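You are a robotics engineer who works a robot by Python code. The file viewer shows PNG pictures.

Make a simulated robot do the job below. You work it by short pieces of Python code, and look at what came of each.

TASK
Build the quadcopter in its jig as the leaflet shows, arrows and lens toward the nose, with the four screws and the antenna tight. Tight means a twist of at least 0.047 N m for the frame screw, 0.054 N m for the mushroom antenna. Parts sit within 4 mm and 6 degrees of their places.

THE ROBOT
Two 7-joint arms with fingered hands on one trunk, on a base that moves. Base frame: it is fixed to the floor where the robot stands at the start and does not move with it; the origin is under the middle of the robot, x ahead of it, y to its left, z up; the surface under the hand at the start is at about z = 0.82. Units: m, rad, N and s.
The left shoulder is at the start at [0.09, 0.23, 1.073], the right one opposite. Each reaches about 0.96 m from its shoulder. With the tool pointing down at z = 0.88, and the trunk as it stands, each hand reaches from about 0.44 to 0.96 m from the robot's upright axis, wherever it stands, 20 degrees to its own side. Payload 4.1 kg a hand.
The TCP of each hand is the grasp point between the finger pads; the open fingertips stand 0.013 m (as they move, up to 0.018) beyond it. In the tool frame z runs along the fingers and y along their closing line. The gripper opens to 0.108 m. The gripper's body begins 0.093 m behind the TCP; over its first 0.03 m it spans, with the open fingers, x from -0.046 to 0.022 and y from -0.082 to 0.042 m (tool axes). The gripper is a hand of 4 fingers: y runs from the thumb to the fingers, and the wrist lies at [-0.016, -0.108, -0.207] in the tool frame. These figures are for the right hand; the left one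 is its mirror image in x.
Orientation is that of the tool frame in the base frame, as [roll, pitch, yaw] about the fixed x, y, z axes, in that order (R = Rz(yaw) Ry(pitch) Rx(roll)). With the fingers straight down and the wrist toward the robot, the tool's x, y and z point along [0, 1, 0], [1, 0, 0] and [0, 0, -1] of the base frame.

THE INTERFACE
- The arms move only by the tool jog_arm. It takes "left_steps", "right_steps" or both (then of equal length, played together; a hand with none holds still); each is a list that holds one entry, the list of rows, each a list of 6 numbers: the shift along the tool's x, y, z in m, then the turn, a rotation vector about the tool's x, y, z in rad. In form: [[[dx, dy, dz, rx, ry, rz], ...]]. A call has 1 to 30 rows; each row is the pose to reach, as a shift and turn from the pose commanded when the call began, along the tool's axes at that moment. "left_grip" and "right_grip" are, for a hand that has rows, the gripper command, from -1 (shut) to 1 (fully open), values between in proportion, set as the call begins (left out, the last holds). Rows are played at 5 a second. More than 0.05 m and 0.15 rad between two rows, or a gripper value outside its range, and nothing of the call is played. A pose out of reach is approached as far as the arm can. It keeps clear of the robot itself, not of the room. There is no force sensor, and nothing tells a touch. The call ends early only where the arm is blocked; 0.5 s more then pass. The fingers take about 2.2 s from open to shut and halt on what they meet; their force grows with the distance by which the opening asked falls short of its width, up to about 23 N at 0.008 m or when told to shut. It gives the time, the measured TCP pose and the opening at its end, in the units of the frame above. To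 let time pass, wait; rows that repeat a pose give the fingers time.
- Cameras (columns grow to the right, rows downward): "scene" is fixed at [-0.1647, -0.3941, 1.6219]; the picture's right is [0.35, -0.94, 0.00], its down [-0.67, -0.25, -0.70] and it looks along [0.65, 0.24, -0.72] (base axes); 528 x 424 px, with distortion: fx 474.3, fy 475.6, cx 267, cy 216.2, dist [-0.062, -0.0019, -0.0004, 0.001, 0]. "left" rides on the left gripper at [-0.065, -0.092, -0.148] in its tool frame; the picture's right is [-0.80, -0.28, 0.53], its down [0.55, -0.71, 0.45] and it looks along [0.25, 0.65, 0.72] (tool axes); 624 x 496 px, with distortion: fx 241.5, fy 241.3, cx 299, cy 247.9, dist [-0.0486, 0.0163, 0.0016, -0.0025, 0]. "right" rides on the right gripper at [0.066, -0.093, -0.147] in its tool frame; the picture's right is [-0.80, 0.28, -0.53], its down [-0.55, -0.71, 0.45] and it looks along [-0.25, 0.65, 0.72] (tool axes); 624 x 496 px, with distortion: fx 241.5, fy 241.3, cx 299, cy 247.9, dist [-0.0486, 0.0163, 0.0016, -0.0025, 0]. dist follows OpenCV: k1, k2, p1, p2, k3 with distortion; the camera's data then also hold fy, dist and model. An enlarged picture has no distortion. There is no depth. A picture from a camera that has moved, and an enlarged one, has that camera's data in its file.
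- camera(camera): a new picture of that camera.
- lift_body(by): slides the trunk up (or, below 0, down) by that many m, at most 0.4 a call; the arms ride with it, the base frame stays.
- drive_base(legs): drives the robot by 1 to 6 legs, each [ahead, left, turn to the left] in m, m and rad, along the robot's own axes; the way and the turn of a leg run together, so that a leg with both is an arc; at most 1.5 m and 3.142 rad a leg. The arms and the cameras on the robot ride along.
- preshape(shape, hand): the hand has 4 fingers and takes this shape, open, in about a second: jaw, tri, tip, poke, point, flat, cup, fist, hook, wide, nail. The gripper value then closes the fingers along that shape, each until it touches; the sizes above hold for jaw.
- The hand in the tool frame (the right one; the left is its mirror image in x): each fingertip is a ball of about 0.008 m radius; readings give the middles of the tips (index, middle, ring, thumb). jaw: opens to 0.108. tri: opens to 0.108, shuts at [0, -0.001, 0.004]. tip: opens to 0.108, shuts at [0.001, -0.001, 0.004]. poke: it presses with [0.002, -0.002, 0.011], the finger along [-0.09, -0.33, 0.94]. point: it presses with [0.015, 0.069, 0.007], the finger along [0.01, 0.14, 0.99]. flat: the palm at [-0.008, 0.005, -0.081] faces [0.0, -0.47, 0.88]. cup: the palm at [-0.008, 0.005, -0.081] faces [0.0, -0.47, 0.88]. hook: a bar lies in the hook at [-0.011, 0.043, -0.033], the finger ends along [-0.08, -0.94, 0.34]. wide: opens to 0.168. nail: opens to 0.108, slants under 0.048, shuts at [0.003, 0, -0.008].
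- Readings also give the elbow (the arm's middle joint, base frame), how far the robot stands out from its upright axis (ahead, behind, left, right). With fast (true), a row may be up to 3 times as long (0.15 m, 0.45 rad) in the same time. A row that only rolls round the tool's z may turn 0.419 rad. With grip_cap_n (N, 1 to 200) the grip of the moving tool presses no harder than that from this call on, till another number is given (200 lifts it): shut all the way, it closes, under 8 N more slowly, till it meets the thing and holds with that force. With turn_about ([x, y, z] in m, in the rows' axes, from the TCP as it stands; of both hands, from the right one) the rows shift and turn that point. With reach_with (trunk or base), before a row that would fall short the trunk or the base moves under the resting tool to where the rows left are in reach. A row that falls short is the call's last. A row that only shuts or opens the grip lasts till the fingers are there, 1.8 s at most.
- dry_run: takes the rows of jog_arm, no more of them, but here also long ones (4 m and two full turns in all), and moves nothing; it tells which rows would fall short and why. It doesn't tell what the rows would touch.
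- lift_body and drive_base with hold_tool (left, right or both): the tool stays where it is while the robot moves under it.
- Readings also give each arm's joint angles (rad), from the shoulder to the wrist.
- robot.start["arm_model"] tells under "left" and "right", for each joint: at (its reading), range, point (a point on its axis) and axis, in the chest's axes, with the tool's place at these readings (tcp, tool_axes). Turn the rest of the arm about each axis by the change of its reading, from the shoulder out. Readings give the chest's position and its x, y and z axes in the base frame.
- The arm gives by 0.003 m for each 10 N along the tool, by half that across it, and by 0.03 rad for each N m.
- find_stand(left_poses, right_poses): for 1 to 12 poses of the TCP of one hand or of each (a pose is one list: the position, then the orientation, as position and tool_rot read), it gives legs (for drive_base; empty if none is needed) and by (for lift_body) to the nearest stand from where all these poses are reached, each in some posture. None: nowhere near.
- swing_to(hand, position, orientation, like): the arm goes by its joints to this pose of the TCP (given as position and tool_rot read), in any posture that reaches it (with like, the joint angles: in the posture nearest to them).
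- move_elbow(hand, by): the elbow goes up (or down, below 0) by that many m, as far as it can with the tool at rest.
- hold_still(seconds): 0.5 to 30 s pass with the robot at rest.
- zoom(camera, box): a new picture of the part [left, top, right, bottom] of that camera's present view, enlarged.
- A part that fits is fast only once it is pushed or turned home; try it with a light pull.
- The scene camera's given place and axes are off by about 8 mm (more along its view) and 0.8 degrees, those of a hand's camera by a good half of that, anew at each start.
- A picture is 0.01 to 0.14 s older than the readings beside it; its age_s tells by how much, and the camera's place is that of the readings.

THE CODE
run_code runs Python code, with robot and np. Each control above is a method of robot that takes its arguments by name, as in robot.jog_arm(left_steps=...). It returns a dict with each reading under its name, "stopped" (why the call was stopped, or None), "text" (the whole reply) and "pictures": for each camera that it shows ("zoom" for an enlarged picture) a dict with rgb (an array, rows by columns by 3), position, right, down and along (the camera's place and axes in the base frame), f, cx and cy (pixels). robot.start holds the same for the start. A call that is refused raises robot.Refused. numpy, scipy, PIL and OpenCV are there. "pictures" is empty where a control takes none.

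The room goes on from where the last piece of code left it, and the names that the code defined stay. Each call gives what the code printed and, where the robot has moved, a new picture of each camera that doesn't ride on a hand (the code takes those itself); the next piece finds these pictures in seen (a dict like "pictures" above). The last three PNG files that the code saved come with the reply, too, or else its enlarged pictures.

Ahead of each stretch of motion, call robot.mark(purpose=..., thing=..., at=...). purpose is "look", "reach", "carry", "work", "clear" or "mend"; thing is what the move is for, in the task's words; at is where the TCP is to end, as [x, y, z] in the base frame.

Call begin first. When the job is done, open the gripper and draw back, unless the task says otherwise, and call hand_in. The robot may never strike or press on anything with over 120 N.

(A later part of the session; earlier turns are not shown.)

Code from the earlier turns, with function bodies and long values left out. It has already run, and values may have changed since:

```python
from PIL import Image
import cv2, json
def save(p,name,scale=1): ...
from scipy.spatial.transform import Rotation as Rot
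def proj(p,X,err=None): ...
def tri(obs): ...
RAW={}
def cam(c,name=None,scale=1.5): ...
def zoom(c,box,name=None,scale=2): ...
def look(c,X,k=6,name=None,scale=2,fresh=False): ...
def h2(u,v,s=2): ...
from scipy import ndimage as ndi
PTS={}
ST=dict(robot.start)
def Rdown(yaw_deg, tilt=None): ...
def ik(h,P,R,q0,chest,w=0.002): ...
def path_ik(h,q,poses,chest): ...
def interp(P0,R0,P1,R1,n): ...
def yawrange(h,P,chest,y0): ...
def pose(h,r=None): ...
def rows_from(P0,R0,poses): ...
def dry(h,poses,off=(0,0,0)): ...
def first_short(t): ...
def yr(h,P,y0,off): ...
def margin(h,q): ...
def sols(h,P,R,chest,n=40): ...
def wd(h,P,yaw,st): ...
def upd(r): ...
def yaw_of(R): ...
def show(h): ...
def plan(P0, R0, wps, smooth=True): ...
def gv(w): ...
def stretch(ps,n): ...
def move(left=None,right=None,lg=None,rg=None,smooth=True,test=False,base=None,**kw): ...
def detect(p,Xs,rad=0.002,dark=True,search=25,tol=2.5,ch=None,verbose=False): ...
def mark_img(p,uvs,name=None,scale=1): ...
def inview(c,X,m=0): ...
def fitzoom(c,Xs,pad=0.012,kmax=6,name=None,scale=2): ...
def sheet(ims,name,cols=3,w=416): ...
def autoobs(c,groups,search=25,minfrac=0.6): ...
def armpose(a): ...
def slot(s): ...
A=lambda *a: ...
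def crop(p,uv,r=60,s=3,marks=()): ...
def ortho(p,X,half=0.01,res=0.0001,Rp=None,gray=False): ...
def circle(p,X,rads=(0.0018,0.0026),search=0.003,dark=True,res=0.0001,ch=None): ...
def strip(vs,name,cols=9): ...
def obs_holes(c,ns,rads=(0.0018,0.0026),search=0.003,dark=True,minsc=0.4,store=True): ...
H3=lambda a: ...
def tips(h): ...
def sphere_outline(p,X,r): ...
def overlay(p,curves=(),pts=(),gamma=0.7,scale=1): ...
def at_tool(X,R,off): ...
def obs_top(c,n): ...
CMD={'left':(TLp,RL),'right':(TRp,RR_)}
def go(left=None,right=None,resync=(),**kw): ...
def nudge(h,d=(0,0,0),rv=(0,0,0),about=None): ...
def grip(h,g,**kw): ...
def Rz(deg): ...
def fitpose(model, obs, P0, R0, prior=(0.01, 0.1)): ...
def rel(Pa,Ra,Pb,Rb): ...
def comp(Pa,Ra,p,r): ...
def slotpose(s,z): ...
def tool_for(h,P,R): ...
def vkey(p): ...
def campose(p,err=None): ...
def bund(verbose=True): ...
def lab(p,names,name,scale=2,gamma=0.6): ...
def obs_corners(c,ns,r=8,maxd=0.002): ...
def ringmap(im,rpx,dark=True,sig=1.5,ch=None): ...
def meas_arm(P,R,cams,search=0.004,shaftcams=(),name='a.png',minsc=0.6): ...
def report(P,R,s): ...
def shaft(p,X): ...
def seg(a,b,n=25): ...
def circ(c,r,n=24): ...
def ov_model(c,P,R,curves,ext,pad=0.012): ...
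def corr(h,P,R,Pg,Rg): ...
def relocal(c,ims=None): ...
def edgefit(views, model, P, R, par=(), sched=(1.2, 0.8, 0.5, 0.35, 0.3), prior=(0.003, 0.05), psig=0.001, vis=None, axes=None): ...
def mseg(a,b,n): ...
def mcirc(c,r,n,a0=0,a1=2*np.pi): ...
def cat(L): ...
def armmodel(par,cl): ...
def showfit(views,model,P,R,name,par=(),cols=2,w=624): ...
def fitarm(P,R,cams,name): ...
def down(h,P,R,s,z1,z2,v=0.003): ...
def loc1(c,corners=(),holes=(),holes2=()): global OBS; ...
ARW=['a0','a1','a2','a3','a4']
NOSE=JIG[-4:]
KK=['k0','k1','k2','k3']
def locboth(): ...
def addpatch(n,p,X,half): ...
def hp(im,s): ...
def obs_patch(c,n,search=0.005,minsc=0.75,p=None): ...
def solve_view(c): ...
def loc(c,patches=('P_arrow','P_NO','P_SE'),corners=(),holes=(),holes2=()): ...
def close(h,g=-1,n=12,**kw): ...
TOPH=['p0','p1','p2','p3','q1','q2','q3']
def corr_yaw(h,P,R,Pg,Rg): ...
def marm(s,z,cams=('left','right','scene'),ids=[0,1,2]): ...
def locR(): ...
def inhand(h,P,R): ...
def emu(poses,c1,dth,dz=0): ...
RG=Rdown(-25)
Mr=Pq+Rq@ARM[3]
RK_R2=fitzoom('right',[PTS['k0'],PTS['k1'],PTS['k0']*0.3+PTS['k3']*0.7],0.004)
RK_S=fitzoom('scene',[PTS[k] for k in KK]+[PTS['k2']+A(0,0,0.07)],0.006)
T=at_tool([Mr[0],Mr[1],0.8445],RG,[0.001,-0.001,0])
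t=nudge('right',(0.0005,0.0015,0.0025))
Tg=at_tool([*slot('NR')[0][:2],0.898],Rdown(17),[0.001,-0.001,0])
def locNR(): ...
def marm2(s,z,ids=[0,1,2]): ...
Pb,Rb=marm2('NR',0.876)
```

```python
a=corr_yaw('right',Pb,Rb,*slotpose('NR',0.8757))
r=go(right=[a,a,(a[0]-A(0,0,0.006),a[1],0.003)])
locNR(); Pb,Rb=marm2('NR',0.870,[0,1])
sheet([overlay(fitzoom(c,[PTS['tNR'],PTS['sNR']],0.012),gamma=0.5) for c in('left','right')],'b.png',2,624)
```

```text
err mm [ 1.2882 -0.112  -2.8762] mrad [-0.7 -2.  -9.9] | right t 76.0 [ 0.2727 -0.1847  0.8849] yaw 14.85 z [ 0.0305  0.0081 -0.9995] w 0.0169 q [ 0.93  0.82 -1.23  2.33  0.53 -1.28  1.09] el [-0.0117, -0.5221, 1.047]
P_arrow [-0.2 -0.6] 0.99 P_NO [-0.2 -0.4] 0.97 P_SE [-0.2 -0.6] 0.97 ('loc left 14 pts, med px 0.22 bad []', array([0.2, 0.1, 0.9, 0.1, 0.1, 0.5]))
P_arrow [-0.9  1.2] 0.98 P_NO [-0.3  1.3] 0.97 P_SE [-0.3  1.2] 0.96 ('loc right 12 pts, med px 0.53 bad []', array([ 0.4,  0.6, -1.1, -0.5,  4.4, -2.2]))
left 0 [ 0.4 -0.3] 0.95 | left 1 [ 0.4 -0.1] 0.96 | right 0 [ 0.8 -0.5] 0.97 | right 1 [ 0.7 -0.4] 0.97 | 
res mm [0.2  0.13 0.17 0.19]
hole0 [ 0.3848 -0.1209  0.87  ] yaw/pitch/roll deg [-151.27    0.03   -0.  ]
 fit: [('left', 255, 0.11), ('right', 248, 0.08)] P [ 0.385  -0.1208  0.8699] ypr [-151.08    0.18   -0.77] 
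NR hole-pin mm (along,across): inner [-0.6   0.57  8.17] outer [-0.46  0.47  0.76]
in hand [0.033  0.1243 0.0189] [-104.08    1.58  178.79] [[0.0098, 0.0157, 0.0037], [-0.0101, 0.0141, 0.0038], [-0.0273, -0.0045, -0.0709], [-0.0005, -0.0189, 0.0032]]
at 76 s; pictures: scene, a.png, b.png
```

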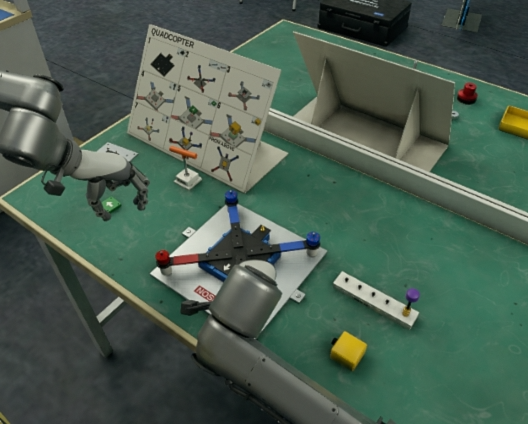

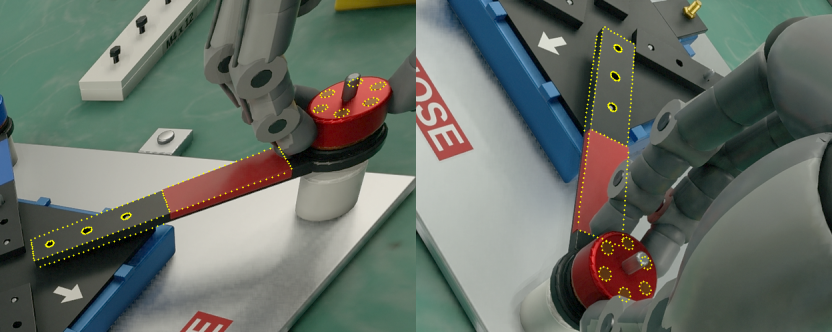

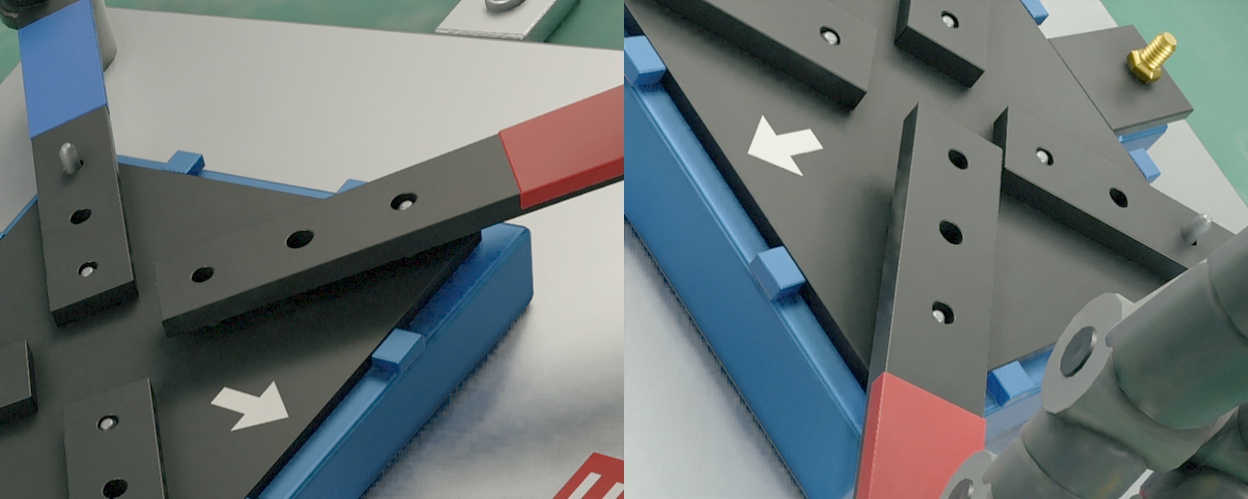

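```python
Rn=slotpose('NR',0)[1]; a=nudge('right',Rn@A(0.0003,-0.0003,0))
r=go(right=[a,(a[0]-A(0,0,0.0085),a[1],0.003)])
locNR(); Pb,Rb=fitarm(*slotpose('NR',0.862),['left','right'],'a.png'); report(Pb,Rb,'NR')
sheet([overlay(fitzoom(c,[PTS['tNR'],PTS['sNR']],0.012),gamma=0.5) for c in('left','right')],'b.png',2,624)
```

```text
err mm [ 0.4963 -1.328  -1.1762] mrad [-0.7 -2.  -9.9] | right t 77.7 [ 0.2715 -0.1858  0.8781] yaw 14.85 z [ 0.0305  0.0081 -0.9995] w 0.017 q [ 0.92  0.82 -1.24  2.32  0.51 -1.27  1.09] el [-0.0145, -0.5231, 1.0446]
P_arrow [-0.1 -0.6] 0.99 P_NO [-0.1 -0.3] 0.97 P_SE [-0.1 -0.6] 0.96 ('loc left 14 pts, med px 0.38 bad []', array([-0.3,  0.2,  0.8,  0.2,  1.1,  0.5]))
P_arrow [-0.3 -0.7] 0.98 P_NO [ 0.  -0.6] 0.97 P_SE [ 0.1 -0.7] 0.97 ('loc right 12 pts, med px 0.51 bad []', array([-0.4, -0.1, -0.8,  1.1,  1. , -1. ]))
 fit: [('left', 258, 0.12), ('right', 240, 0.07)] P [ 0.3844 -0.1208  0.8629] ypr [-150.87    0.09   -0.79] 
NR hole-pin mm (along,across): inner [-0.09  0.3   1.21] outer [ 0.06  0.35 -6.15]
at 78 s; pictures: scene, a.png, b.png
```

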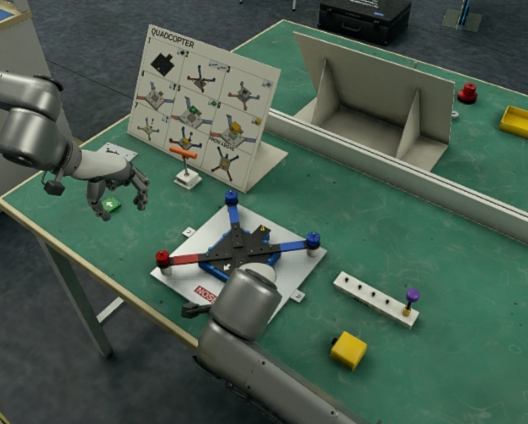

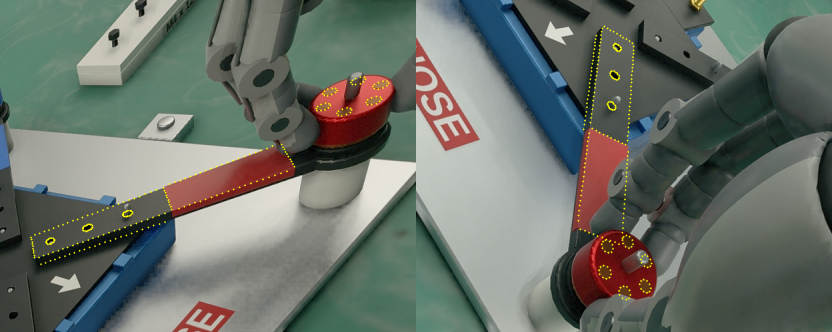

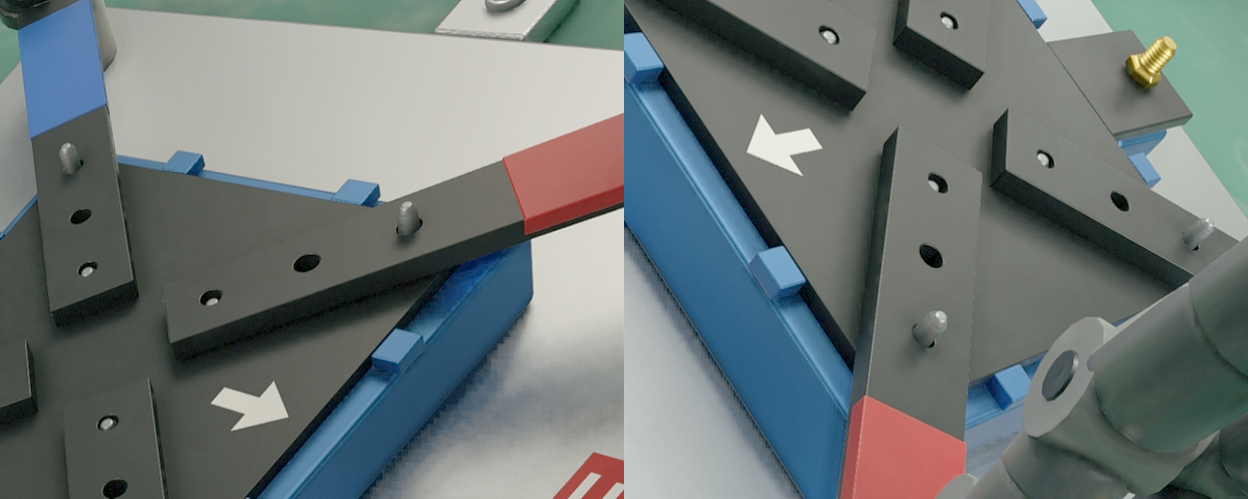

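```python
robot.mark(purpose='clear',thing='second red arm',at=(CMD['right'][0]+A(0,0,0.05)).tolist())
r=grip('right',gv(0.052)); bund()
Image.fromarray(overlay(RK_R2,gamma=0.5,scale=2)).save('a.png'); Image.fromarray(overlay(RK_S,gamma=0.5,scale=2)).save('b.png')
print([PTS[k] for k in KK],[PTS[k] for k in TOPH],PTS['e0'])
```

```text
right t 79.3 [ 0.2711 -0.1862  0.8771] yaw 14.85 z [ 0.0325  0.0086 -0.9994] w 0.0524 q [ 0.91  0.82 -1.24  2.32  0.51 -1.27  1.09] el [-0.0139, -0.5213, 1.0423]
[[0.009, 0.0326, 0.0044], [-0.0098, 0.0347, 0.0028], [-0.0264, -0.0067, -0.0608], [-0.0023, -0.034, 0.0031]]
rms px 0.41603158314685545 n 494
scene [-10.6726  -3.7048   9.8876  -3.3896   0.5874   8.5759] sd [0.8 1.8 1.8 0.6 0.8 0.7]
left [ 1.6378 -2.4717  3.7687  2.7456  7.5183 -2.5483] sd [1.4 1.1 1.7 0.9 0.8 0.8]
right [-2.7823 -0.019  -7.0418  3.5041  1.2619 -3.1558] sd [1.3 1.2 1.7 0.8 0.8 0.8]
outliers [('scene', 'n2', np.float64(2.8))]
view noise rms [0.3824 0.4831 0.6011 0.7436 1.0464 0.7913] pt sd [0.4352 0.4321 2.4455]
[array([ 0.4493, -0.3174,  0.8387]), array([ 0.4147, -0.3075,  0.8386]), array([ 0.3682, -0.4712,  0.8386]), array([ 0.4028, -0.4809,  0.8385])] [array([0.6651, 0.3922, 0.8254]), array([0.6525, 0.3001, 0.8254]), array([0.5601, 0.3129, 0.8254]), array([0.5727, 0.4049, 0.8253]), array([0.6404, 0.316 , 0.8254]), array([0.576 , 0.3249, 0.8254]), array([0.5848, 0.389 , 0.8254])] [0.6296 0.3651 0.8472]
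at 79 s; pictures: scene, a.png, b.png
```

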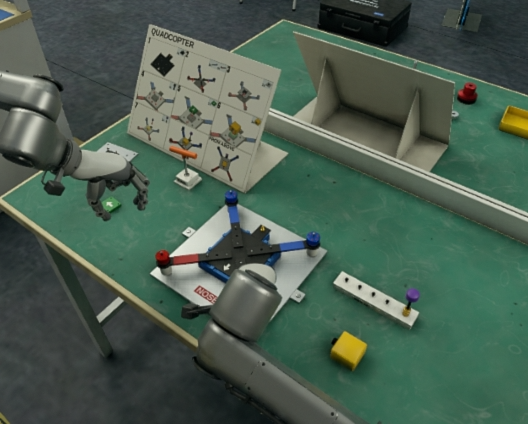

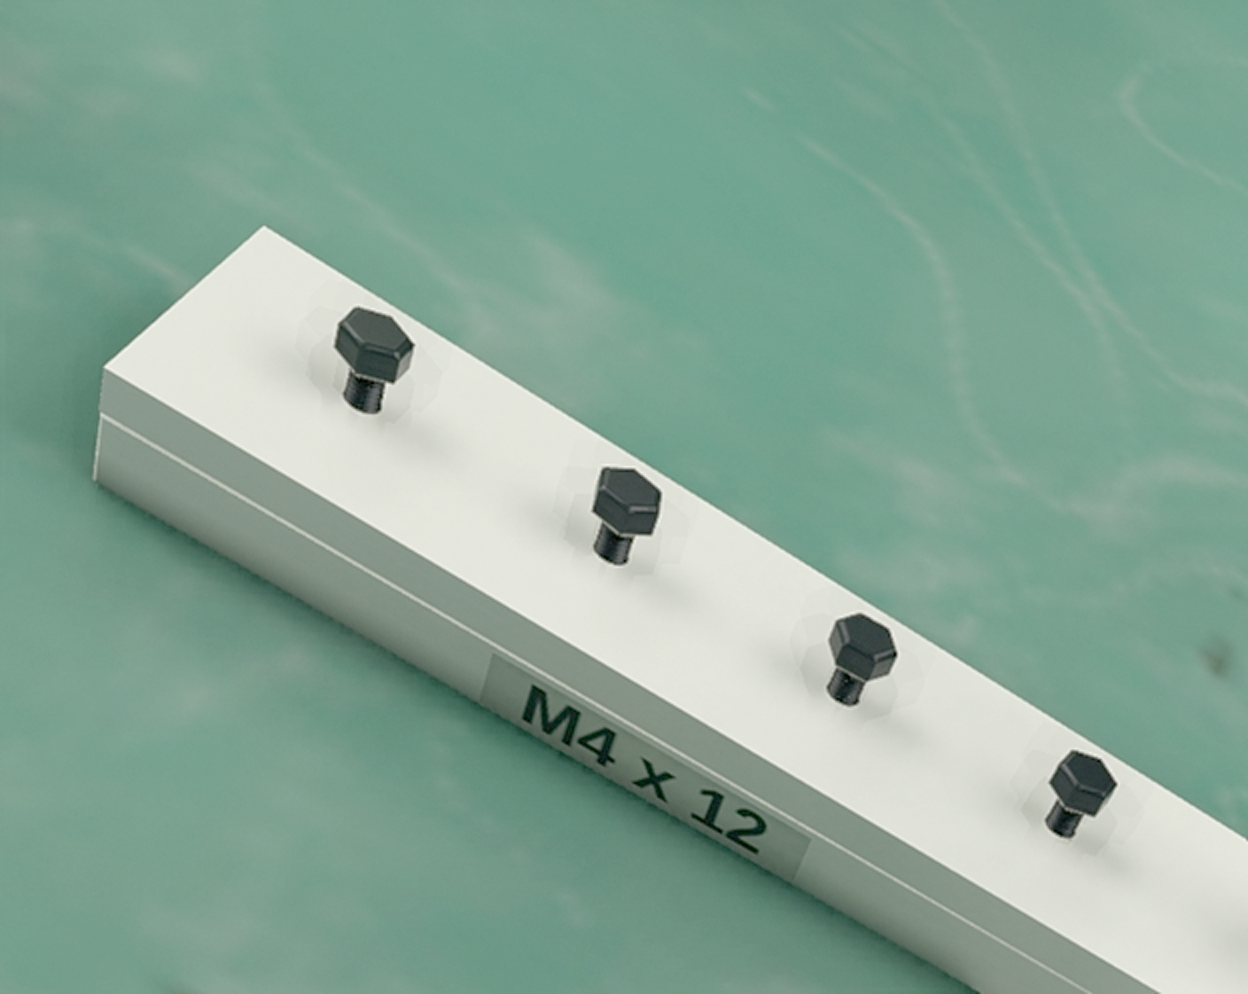

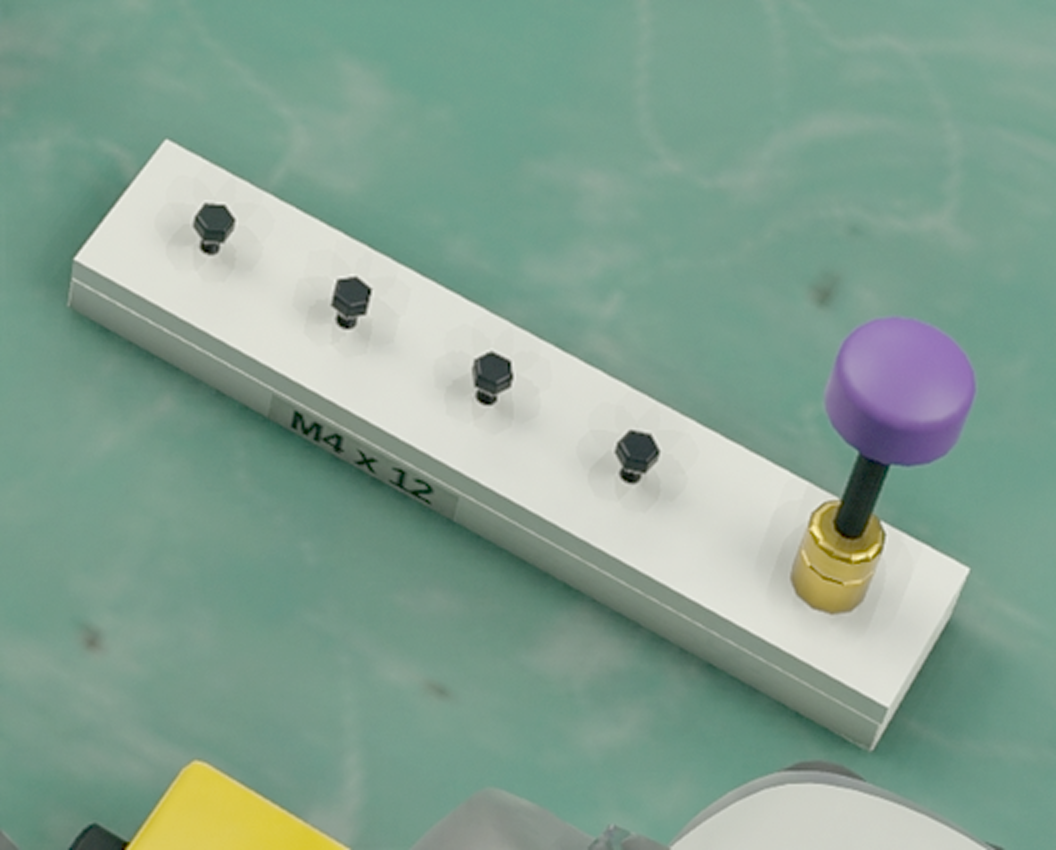

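```python
SPAR=np.array([0.0035,0.0032,0.002,0.0003])   # half AF, head height, shank radius, top chamfer
def hexmodel(par,cl,shank=(0.0015,0.005)):
    a,hh,rs,ch=(SPAR if len(par)==0 else par); L=[]; rc=a/np.cos(np.pi/6); d=cl[:2]/np.linalg.norm(cl[:2])
    V=lambda k,z,r=rc: A(r*np.cos(np.pi/6+k*np.pi/3),r*np.sin(np.pi/6+k*np.pi/3),z)   # flats face +-x
    front=[np.cos((k+1)*np.pi/3)*cl[0]+np.sin((k+1)*np.pi/3)*cl[1]>a+0.02*np.linalg.norm(cl[:2]) for k in range(6)]
    for k in range(6):
        if front[k]: L+=[mseg(V(k,-hh),V(k+1,-hh),6)]
        else: L+=[mseg(V(k,-ch/2,rc-ch/2),V(k+1,-ch/2,rc-ch/2),6)]
        if front[k]!=front[k-1]: L+=[mseg(V(k,-ch),V(k,-hh),4)]
    if shank:
        hid=hh+0.0035*abs(cl[2])/np.linalg.norm(cl[:2])
        for s in(-1,1):
            n=A(-d[1],d[0],0)*s*rs
            if 0.0032+shank[1]>0.0032+0.0035*abs(cl[2])/np.linalg.norm(cl[:2])+0.0008: L+=[mseg(n+A(0,0,-0.0032-0.0035*abs(cl[2])/np.linalg.norm(cl[:2])),n+A(0,0,-0.0032-shank[1]),6)]
    return cat(L)
def cropfit(views,model,P,R,par=(),r=45,s=3):
    out=[]
    for p in views:
        c=proj(p,P); sc=p['f']/np.linalg.norm(P-p['position'])/1000; rr=int(max(20,sc*10)); ss=260/(2*rr+1)
        im=cv2.getRectSubPix(p['rgb'],(2*rr+1,2*rr+1),(float(round(c[0])),float(round(c[1]+rr*0.2)))); o=np.round(c+[0,rr*0.2])-rr
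        im=cv2.resize(np.clip((im/255.)**0.55*255,0,255).astype(np.uint8),(260,260),interpolation=cv2.INTER_CUBIC)
        for q in proj(p,P+model(np.array(par),R.T@(campose(p)[0]-P))[0]@R.T): cv2.circle(im,tuple(int(round((x+.5)*ss-.5)) for x in q-o),1,(255,0,255),-1)
        out.append(im)
    return out
SCR=[]; vs=[]
for a,b in [((373,328),(215,217)),((628,487),(352,291)),((863,634),(493,366)),((1084,770),(638,445))]:
    X,e=tri([(RK_R2,h2(*a)),(RK_S,h2(*b))]); 
    # hexagon turn from the flattened top face
    best=[]
    for p in(RK_R2,):
        im,to3,to2=ortho(p,X,0.006,0.00005); g=ndi.gaussian_filter(np.log(im.astype(float).mean(2)+12),2); gy,gx=np.gradient(g); y,x=np.mgrid[-120:121,-120:121]; m=(np.hypot(x,y)>55)&(np.hypot(x,y)<88)&(y<20)
        z=((gx+1j*gy)**6/(np.hypot(gx,gy)**4+1e-12))[m].sum(); ang=np.degrees(np.angle(z))/6
    yaw=(-90-ang+30)%60-30
    P,R,par=edgefit([RK_R2,RK_S],hexmodel,X,Rz(yaw),SPAR,sched=(0.6,0.4,0.3,0.25),prior=(0.002,0.03),psig=0.0004); print(X,np.round(e,4),yaw)
    SCR.append((P,R)); vs+=cropfit([RK_R2,RK_S],hexmodel,P,R,par)
strip(vs,'a.png',4)
```

```text
fit: [('right', 56, 0.02), ('scene', 44, 0.08)] P [ 0.426  -0.3316  0.8487] ypr [14.33 -0.34 -1.06] [3.29 3.49 1.87 0.23]
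[ 0.4258 -0.3315  0.849 ] [0.0002 0.0002] 15.998737499539416
 fit: [('right', 56, 0.04), ('scene', 44, 0.08)] P [ 0.4177 -0.3605  0.8486] ypr [-29.06  -0.38   0.12] [ 3.3   3.23  1.87 -0.  ]
[ 0.4179 -0.3603  0.8486] [0.0001 0.0001] -29.571614617375147
 fit: [('right', 56, 0.04), ('scene', 44, 0.09)] P [ 0.4098 -0.3893  0.8487] ypr [-12.15   0.54  -0.04] [3.32 3.62 1.93 0.4 ]
[ 0.4106 -0.389   0.8477] [0.0001 0.0001] -11.62218168881877
 fit: [('right', 56, 0.02), ('scene', 44, 0.03)] P [ 0.4015 -0.418   0.8485] ypr [ 5.35 -0.17 -0.79] [3.28 3.35 1.86 0.21]
[ 0.4022 -0.4178  0.848 ] [0.0002 0.0002] 5.992722139855147
at 79 s; pictures: a.png
```

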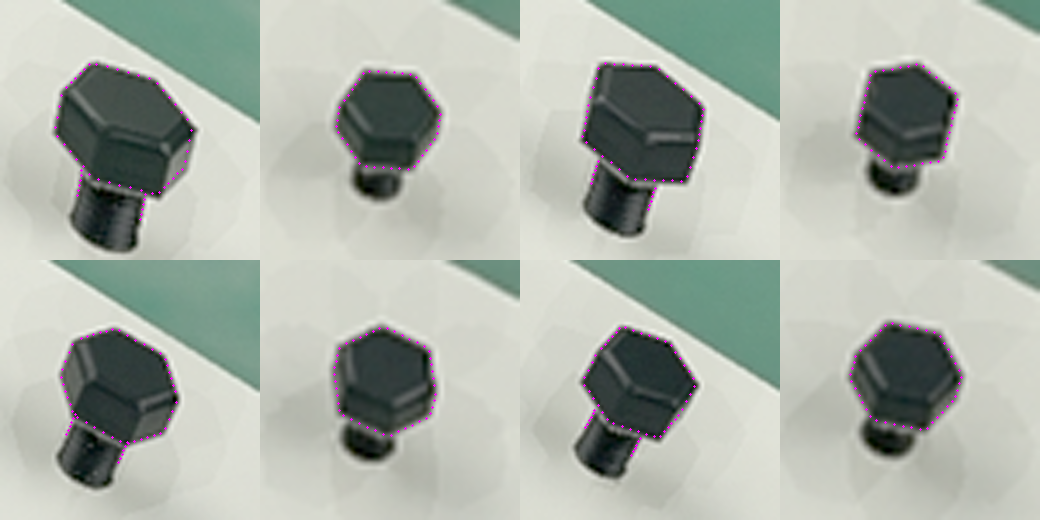

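```python
SPAR=np.array([0.0033,0.0034,0.00188,0.0002])
TC=np.mean([PTS['p%d'%i] for i in range(4)],0); d=(PTS['p1']+PTS['p2']-PTS['p0']-PTS['p3']); TYAW=np.degrees(np.arctan2(d[1],d[0])); print(TC,TYAW)
RLp=Rdown(TYAW+180); TLp=at_tool([TC[0],TC[1],TC[2]+0.013],RLp,[0,0.0,0])
wl=[(A(0.50,0.27,0.95),Rdown(35)),(TLp+A(0,0,0.05),RLp)]
wr=[(*nudge('right',(0,0,0.05)),0.02),(A(0.426,-0.332,0.935),Rdown(74.3))]
_=go(left=wl+[(TLp,RLp)],right=wr,test=True,resync=['left','right'])
robot.mark(purpose='reach',thing='top plate (left hand); first screw (right hand)',at=TLp.tolist())
r=go(left=wl,right=wr,lg=gv(0.06),resync=['left','right'])
cam('scene'); cam('left','a.png',1); cam('right','b.png',1); p=look('scene',[0.41,-0.107,0.87],3,'c.png')
```

```text
[0.6126 0.3525 0.8254] -97.80309805621192
21 rows: ['every row is in reach']
 err mm [ 0.7065 -1.1048 -0.4566] mrad [-1.7 -0.8  1.6] | left t 84.3 [0.6133 0.3514 0.8879] yaw 82.29 z [ 0.0008 -0.0017 -1.    ] w 0.0587 q [ 1.34  1.17 -1.61  1.02 -1.89  1.49 -1.17] el [0.3029, 0.392, 1.2207]
 err mm [ 1.5  3.  -0.9] mrad [-3.1  6.   8.4] | right t 84.3 [ 0.4275 -0.329   0.9341] yaw 74.78 z [-0.006  -0.0031 -1.    ] w 0.0525 q [ 1.28  0.75 -1.06  1.3   1.93 -1.25 -0.95] el [0.0719, -0.4895, 1.1554]
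at 84 s; pictures: scene, a.png, b.png, c.png
```

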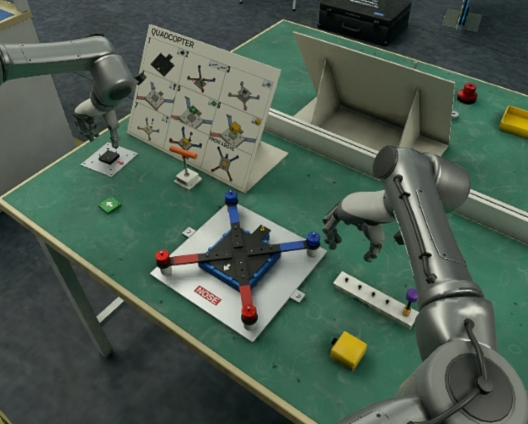

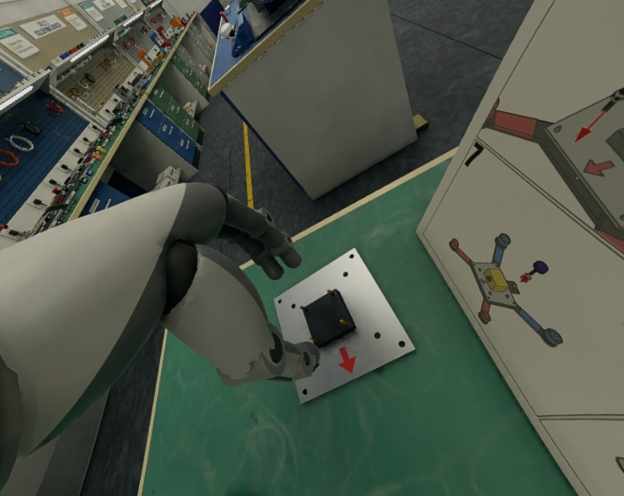

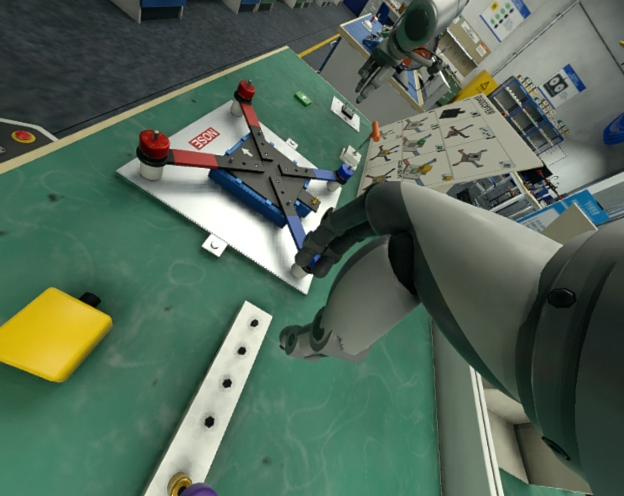

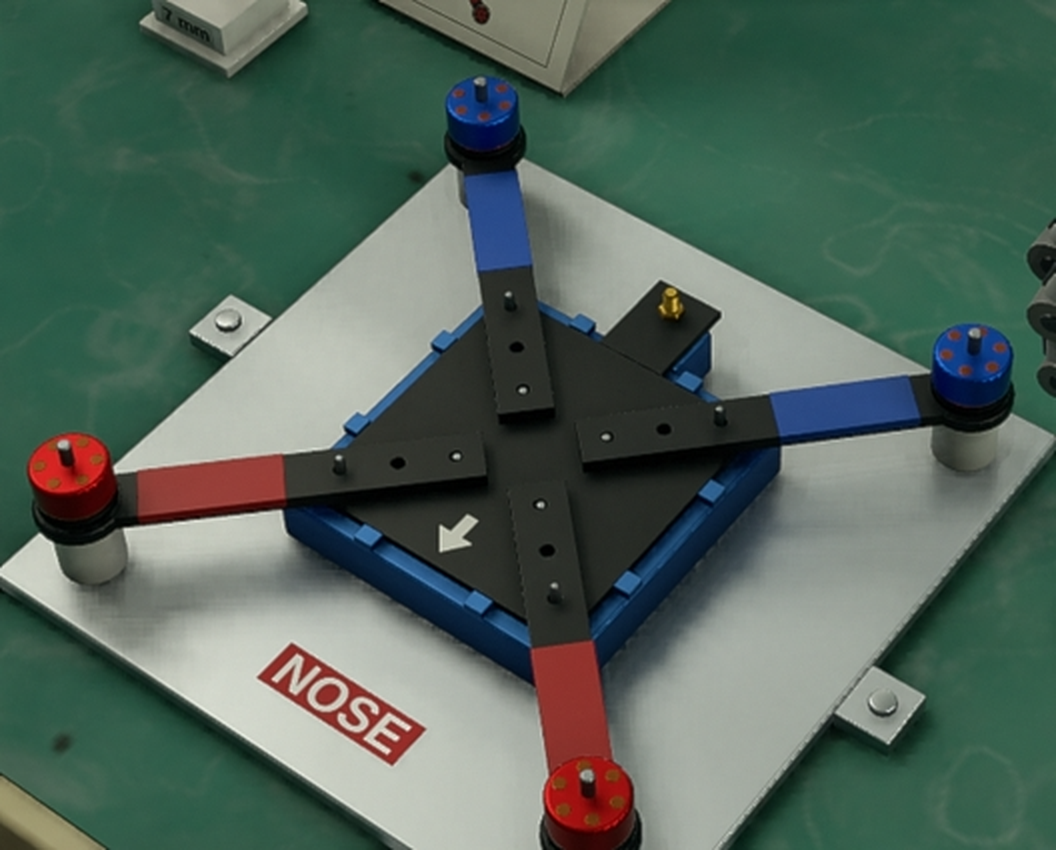

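```python
vs=obs_holes('left',TOPH+['q0'],(0.002,0.0028),0.004,minsc=0.85)
loc('right',corners=[['cT1','cT2'],['k0','k1']],holes=[TOPH]); bund()
TPAR=np.array([0.0465,0.0328,0.054,0.020,0.010,0.0025])
def topmodel(par,cl):
    a,b,w,k,hk,th=(TPAR if len(par)==0 else par); L=[]
    for sx in(-1,1):
        for sy in(-1,1): L+=[mcirc([sx*a,sy*a,0],0.00225,16),mcirc([sx*b,sy*b,0],0.00255,16)]
    for i in range(4):
        Q=Rz(90*i); front=(Q.T@cl)[0]; f=lambda a_,b_,n: tuple(m@Q.T for m in mseg(a_,b_,n))
        L+=[f([w,-w,0],[w,w,0],30)]
        L+=[f([k,-k,0],[k,k,0],14)] if front>k+0.02 else [f([k,-k,hk],[k,k,hk],14)]
    return cat(L)
TC=np.mean([PTS['p%d'%i] for i in range(4)],0)
TEXT=np.array([[s*0.054,t*0.054,0] for s in(-1,1) for t in(-1,1)])
def fitpart(model,ext,P,R,cams,name,par=(),pad=0.006,**kw):
    vs=[fitzoom(c,P+ext@R.T,pad) for c in cams]; P,R,par=edgefit(vs,model,P,R,par,**kw)
    if name: showfit(vs,model,P,R,name,par,cols=3,w=416)
    return (P,R,par) if len(par) else (P,R)
Pt,Rt,TPAR=fitpart(topmodel,TEXT,TC,Rz(TYAW),['left','scene'],'a.png',TPAR)
SEAT={}
for s in('TL','TR','NL','NR'): SEAT[s]=fitarm(*slotpose(s,0.862),['right','scene'],'b.png'); report(*SEAT[s],s)
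print(PTS['tTL'],PTS['tNR'],np.linalg.norm(PTS['tTL']-PTS['tNR'])/2/2**.5,np.linalg.norm(PTS['tTR']-PTS['tNL'])/2/2**.5)
```

```text
left p0 [-0.   -0.34] 2.3 0.91 | left p1 [-0.26 -0.06] 2.4 0.93 | left p2 [ 0.55 -0.07] 2.3 0.93 | left p3 [ 0.69 -0.31] 2.2 0.9 | left q1 [-0.1  -0.13] 2.6 0.98 | left q2 [4.   0.25] 2.0 0.4 | left q3 [ 0.58 -0.3 ] 2.5 0.97 | left q0 [-0.03 -0.39] 2.6 0.99 | 
P_arrow [-0.8  0.8] 0.99 P_NO [-0.5  0.8] 0.98 P_SE [-0.6  0.7] 0.95 ('loc right 11 pts, med px 0.29 bad []', array([ 0.5,  0.6,  1.2,  0.8, -1.1, -0.3]))
rms px 0.4202136028365139 n 512
scene [-10.5577  -3.4651   9.7457  -3.4233   0.5755   8.6846] sd [0.7 1.8 1.8 0.6 0.7 0.6]
left [ 1.9049 -2.5517  3.7505  2.5158  7.4548 -2.4733] sd [1.3 1.1 1.7 0.8 0.8 0.8]
right [-2.8581  0.2831 -6.8974  3.5149  1.222  -3.0396] sd [1.3 1.2 1.7 0.7 0.7 0.8]
outliers [('scene', 'n2', np.float64(2.9))]
view noise rms [0.3731 0.4691 0.6178 0.7306 1.0432 0.7625] pt sd [0.3774 0.3808 2.4444]
 fit: [('left', 289, 0.06), ('scene', 299, 0.12)] P [0.6127 0.3527 0.8247] ypr [-97.89   0.07   0.15] [46.59 32.47 53.9  19.5   9.91  2.5 ]
 fit: [('right', 263, 0.09), ('scene', 273, 0.1)] P [ 0.4294 -0.0956  0.862 ] ypr [29.11  0.09 -0.46] 
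TL hole-pin mm (along,across): inner [-0.3  -0.18  0.32] outer [-0.22 -0.24 -6.96]
 fit: [('right', 228, 0.16), ('scene', 270, 0.13)] P [ 0.4192 -0.131   0.8617] ypr [-60.57   0.04  -0.91] 
TR hole-pin mm (along,across): inner [ 0.11 -0.36  0.14] outer [ 0.28 -0.18 -7.2 ]
 fit: [('right', 258, 0.12), ('scene', 256, 0.18)] P [ 0.3935 -0.0853  0.8617] ypr [118.48   0.     0.73] 
NL hole-pin mm (along,across): inner [0.39 0.66 0.11] outer [ 0.79  0.35 -7.14]
 fit: [('right', 258, 0.11), ('scene', 258, 0.11)] P [ 0.384  -0.1204  0.8617] ypr [-150.67   -0.03    0.61] 
NR hole-pin mm (along,across): inner [-0.02 -0.35  0.07] outer [ 0.13 -0.14 -7.21]
[ 0.4645 -0.0757  0.8689] [ 0.3491 -0.1402  0.8689] 0.04674611509296781 0.04658192553886104
at 84 s; pictures: a.png, b.png
```

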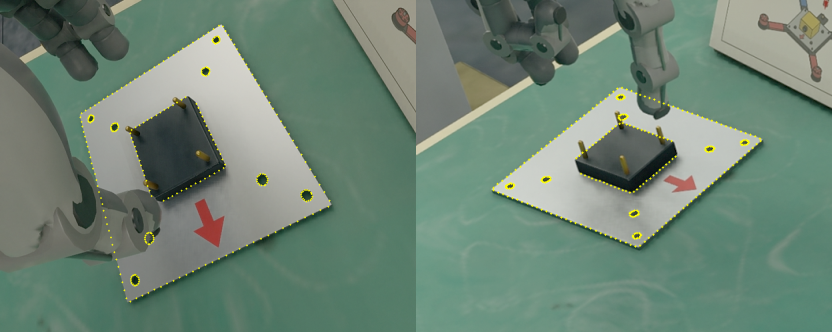

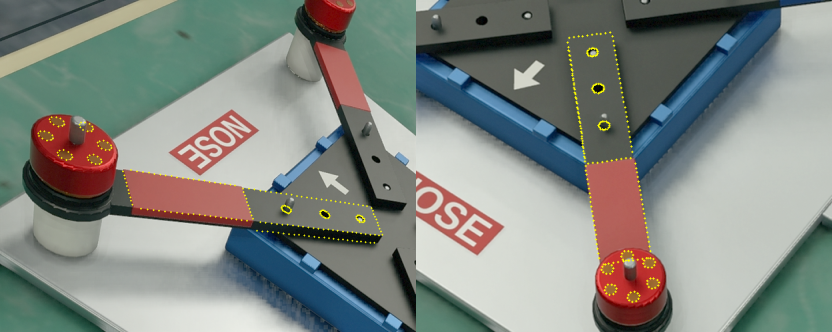

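```python
RLp=Rdown(-97.89+180); TLp=at_tool([Pt[0],Pt[1],0.8385],RLp,[0.0005,0.0,0])
r=go(left=[(TLp+A(0,0,0.012),RLp,0.015),(TLp,RLp,0.006)],resync=['left']); print(ST['left_fingertips'])
for c in('left','scene','right'): cam(c)
T_=tips('left')[[0,1,3]]
sheet([overlay(p,[sphere_outline(p,t,0.008) for t in T_]) for p in [fitzoom(c,T_,0.02) for c in('left','scene','right')]],'a.png',2,624)
```

```text
err mm [ 0.0065 -0.0282  0.6   ] mrad [ 0.5 -1.1  3.1] | left t 86.1 [0.6132 0.3526 0.8391] yaw 82.29 z [ 0.0011  0.0005 -1.    ] w 0.0587 q [ 1.27  1.12 -1.61  0.96 -1.9   1.43 -1.15] el [0.3093, 0.3817, 1.1928]
[[-0.0094, 0.0374, 0.0035], [0.0095, 0.0379, 0.0035], [0.0274, -0.0065, -0.0595], [0.0037, -0.0384, 0.0025]]
at 86 s; pictures: scene, a.png
```

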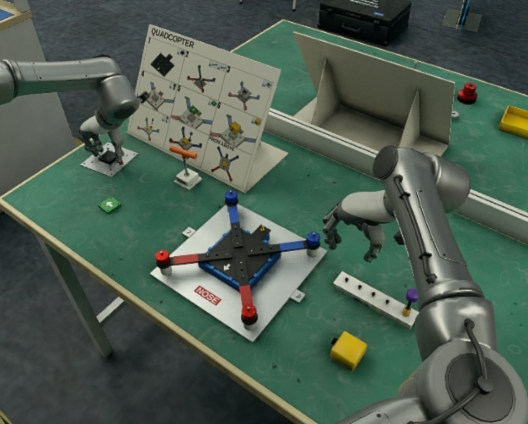

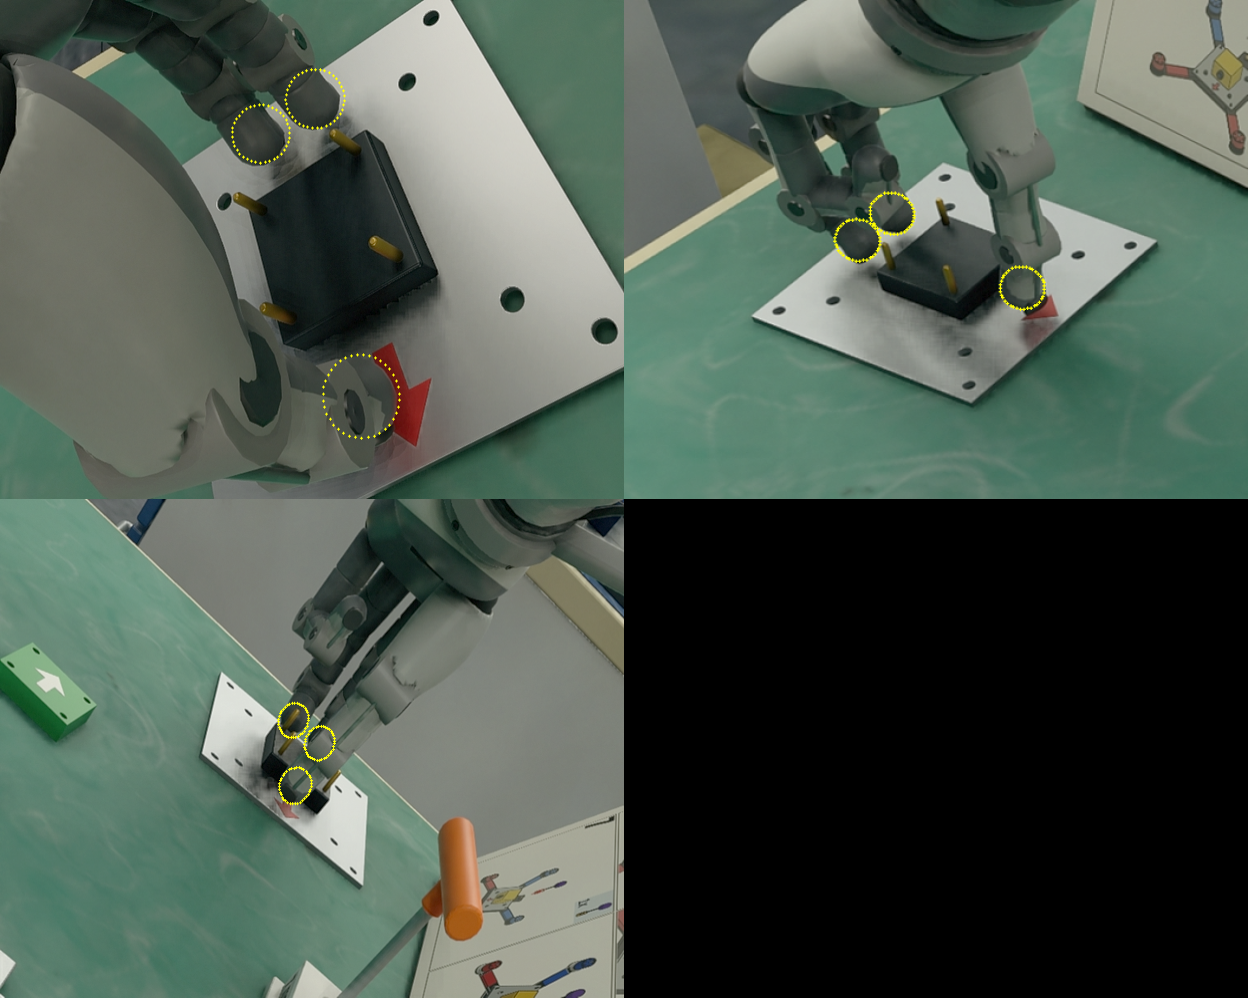

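```python
t=nudge('left',(0,0,-0.0025)); r=go(left=[t]*7,lg=-1,grip_cap_n=16); print(ST['left_fingertips']); z0=pose('left')[0].copy()
robot.mark(purpose='carry',thing='top plate',at=(t[0]+A(0,0,0.04)).tolist())
r=go(left=[(*nudge('left',(0,0,0.016)),0.008),(*nudge('left',(-0.01,-0.005,0.045)),0.015)]); print(ST['left_fingertips'])
for c in('left','scene','right'): cam(c)
def meas_pts(P,R,M,cams,rads,search=0.005,name='c.png',minsc=0.8):
    X=P+M@R.T; obs=[]; vs=[]
    for cc in cams:
        c=cc[0]; dark=cc[1] if len(cc)>1 else True; ids=[i for i in range(len(M)) if inview(c,X[i],3)]
        if not ids: continue
        p=fitzoom(c,X[ids],0.01)
        for i in ids:
            d=circle(p,X[i],rads,search,dark); vs.append(d['vis']); print(c[0],i,np.round((d['X']-X[i])[:2]*1000,1),round(d['score'],2),end=' | ')
            if d['score']>minsc: obs.append((p,d['uv'],i))
    print(); 
    if name: strip(vs,name,11)
    P2,R2,rr=fitpose(M,obs,P,R); print('res mm',np.round(np.linalg.norm(rr,axis=1),2),P2,np.round(Rot.from_matrix(R2).as_euler('ZYX',degrees=True),2)); return P2,R2
TOPM=np.array([[sx*a,sy*a,0] for a in TPAR[:2] for sx in(-1,1) for sy in(-1,1)])
Pt2,Rt2=meas_pts(Pt+pose('left')[0]-z0,Rt,TOPM,[('left',),('scene',)],(0.002,0.0027),name=None)
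Pt2,Rt2=fitpart(topmodel,TEXT,Pt2,Rt2,['left','scene'],'a.png'); inhand('left',Pt2,Rt2)
```

```text
err mm [ 0.3065 -0.9282  2.1   ] mrad [-5.  -2.4  6.1] | left t 89.2 [0.6135 0.3517 0.8381] yaw 82.46 z [ 0.0024 -0.0049 -1.    ] w 0.0342 q [ 1.27  1.11 -1.61  0.95 -1.9   1.42 -1.15] el [0.3085, 0.3825, 1.1941]
[[-0.0101, 0.0232, 0.0043], [0.0083, 0.0244, 0.0034], [0.0268, -0.0035, -0.0708], [0.0024, -0.0264, 0.003]]
 err mm [ 0.6065 -1.8282 -1.3   ] mrad [-2.  -2.8  3.1] | left t 91.1 [0.6038 0.3458 0.8797] yaw 82.29 z [ 0.0028 -0.002  -1.    ] w 0.0252 q [ 1.33  1.18 -1.61  1.06 -1.9   1.5  -1.13] el [0.3019, 0.3969, 1.2182]
[[-0.0088, 0.0166, 0.0034], [0.0094, 0.0209, 0.0031], [0.0268, -0.0035, -0.0708], [0.0004, -0.0205, 0.0018]]
l 0 [4.2 0.5] 0.33 | l 1 [-1.7 -1.2] 0.36 | l 2 [ 1.5 -2.4] 0.93 | l 3 [ 0.7 -5. ] 0.23 | l 4 [-2.5 -3.8] 0.3 | l 5 [ 1.5 -4.1] 0.21 | l 6 [ 1.7 -3.5] 0.93 | l 7 [-0.6 -4.9] 0.28 | s 0 [3.1 0.7] 0.33 | s 1 [ 1.2 -4.4] 0.25 | s 2 [ 3.3 -2.6] 0.23 | s 3 [2.9 2. ] 0.36 | s 4 [-4.1 -1.5] 0.25 | s 5 [-3.3 -3.9] 0.35 | s 6 [ 1.7 -0. ] 0.3 | s 7 [ 2.  -3.2] 0.26 | 
res mm [0. 0.] [0.6037 0.3431 0.8619] [-100.69   -0.26   -0.18]
 fit: [('left', 259, 0.25), ('scene', 295, 0.3)] P [0.6033 0.3436 0.8607] ypr [-100.7    -0.51   -0.35] 
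in hand [ 0.0002 -0.0022  0.019 ] [-87.01   0.43 179.48] [[-0.0088, 0.0166, 0.0034], [0.0094, 0.0209, 0.0031], [0.0268, -0.0035, -0.0708], [0.0004, -0.0205, 0.0018]]
at 91 s; pictures: scene, a.png
```

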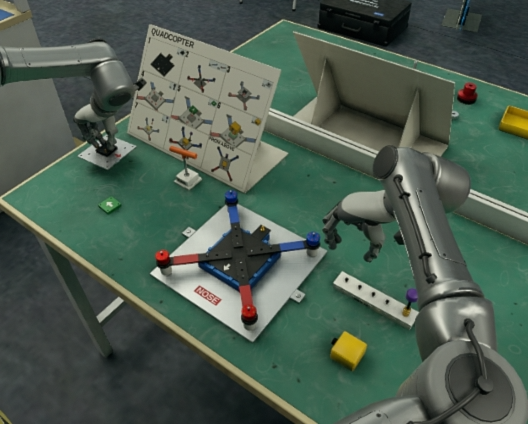

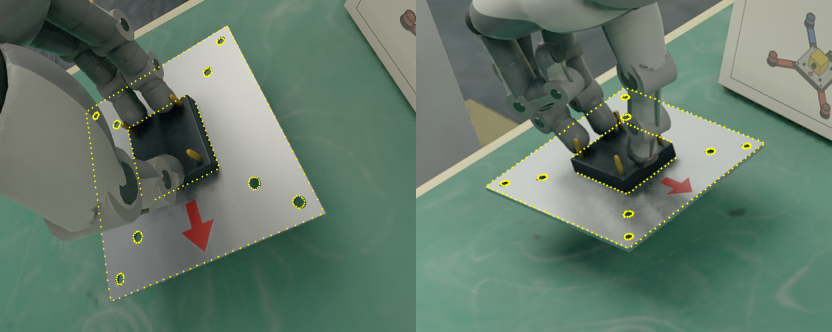

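```python
X=Pt2+A(0,0,0.01)
sheet([overlay(look('left',X,6),gamma=0.5),overlay(zoom('scene',[80,125,130,165]),gamma=0.5),overlay(zoom('right',list(proj(RAW['right'],X)-[25,20])+list(proj(RAW['right'],X)+[25,20])),gamma=0.5)],'a.png',2,624)
```

```text
at 91 s; pictures: a.png
```

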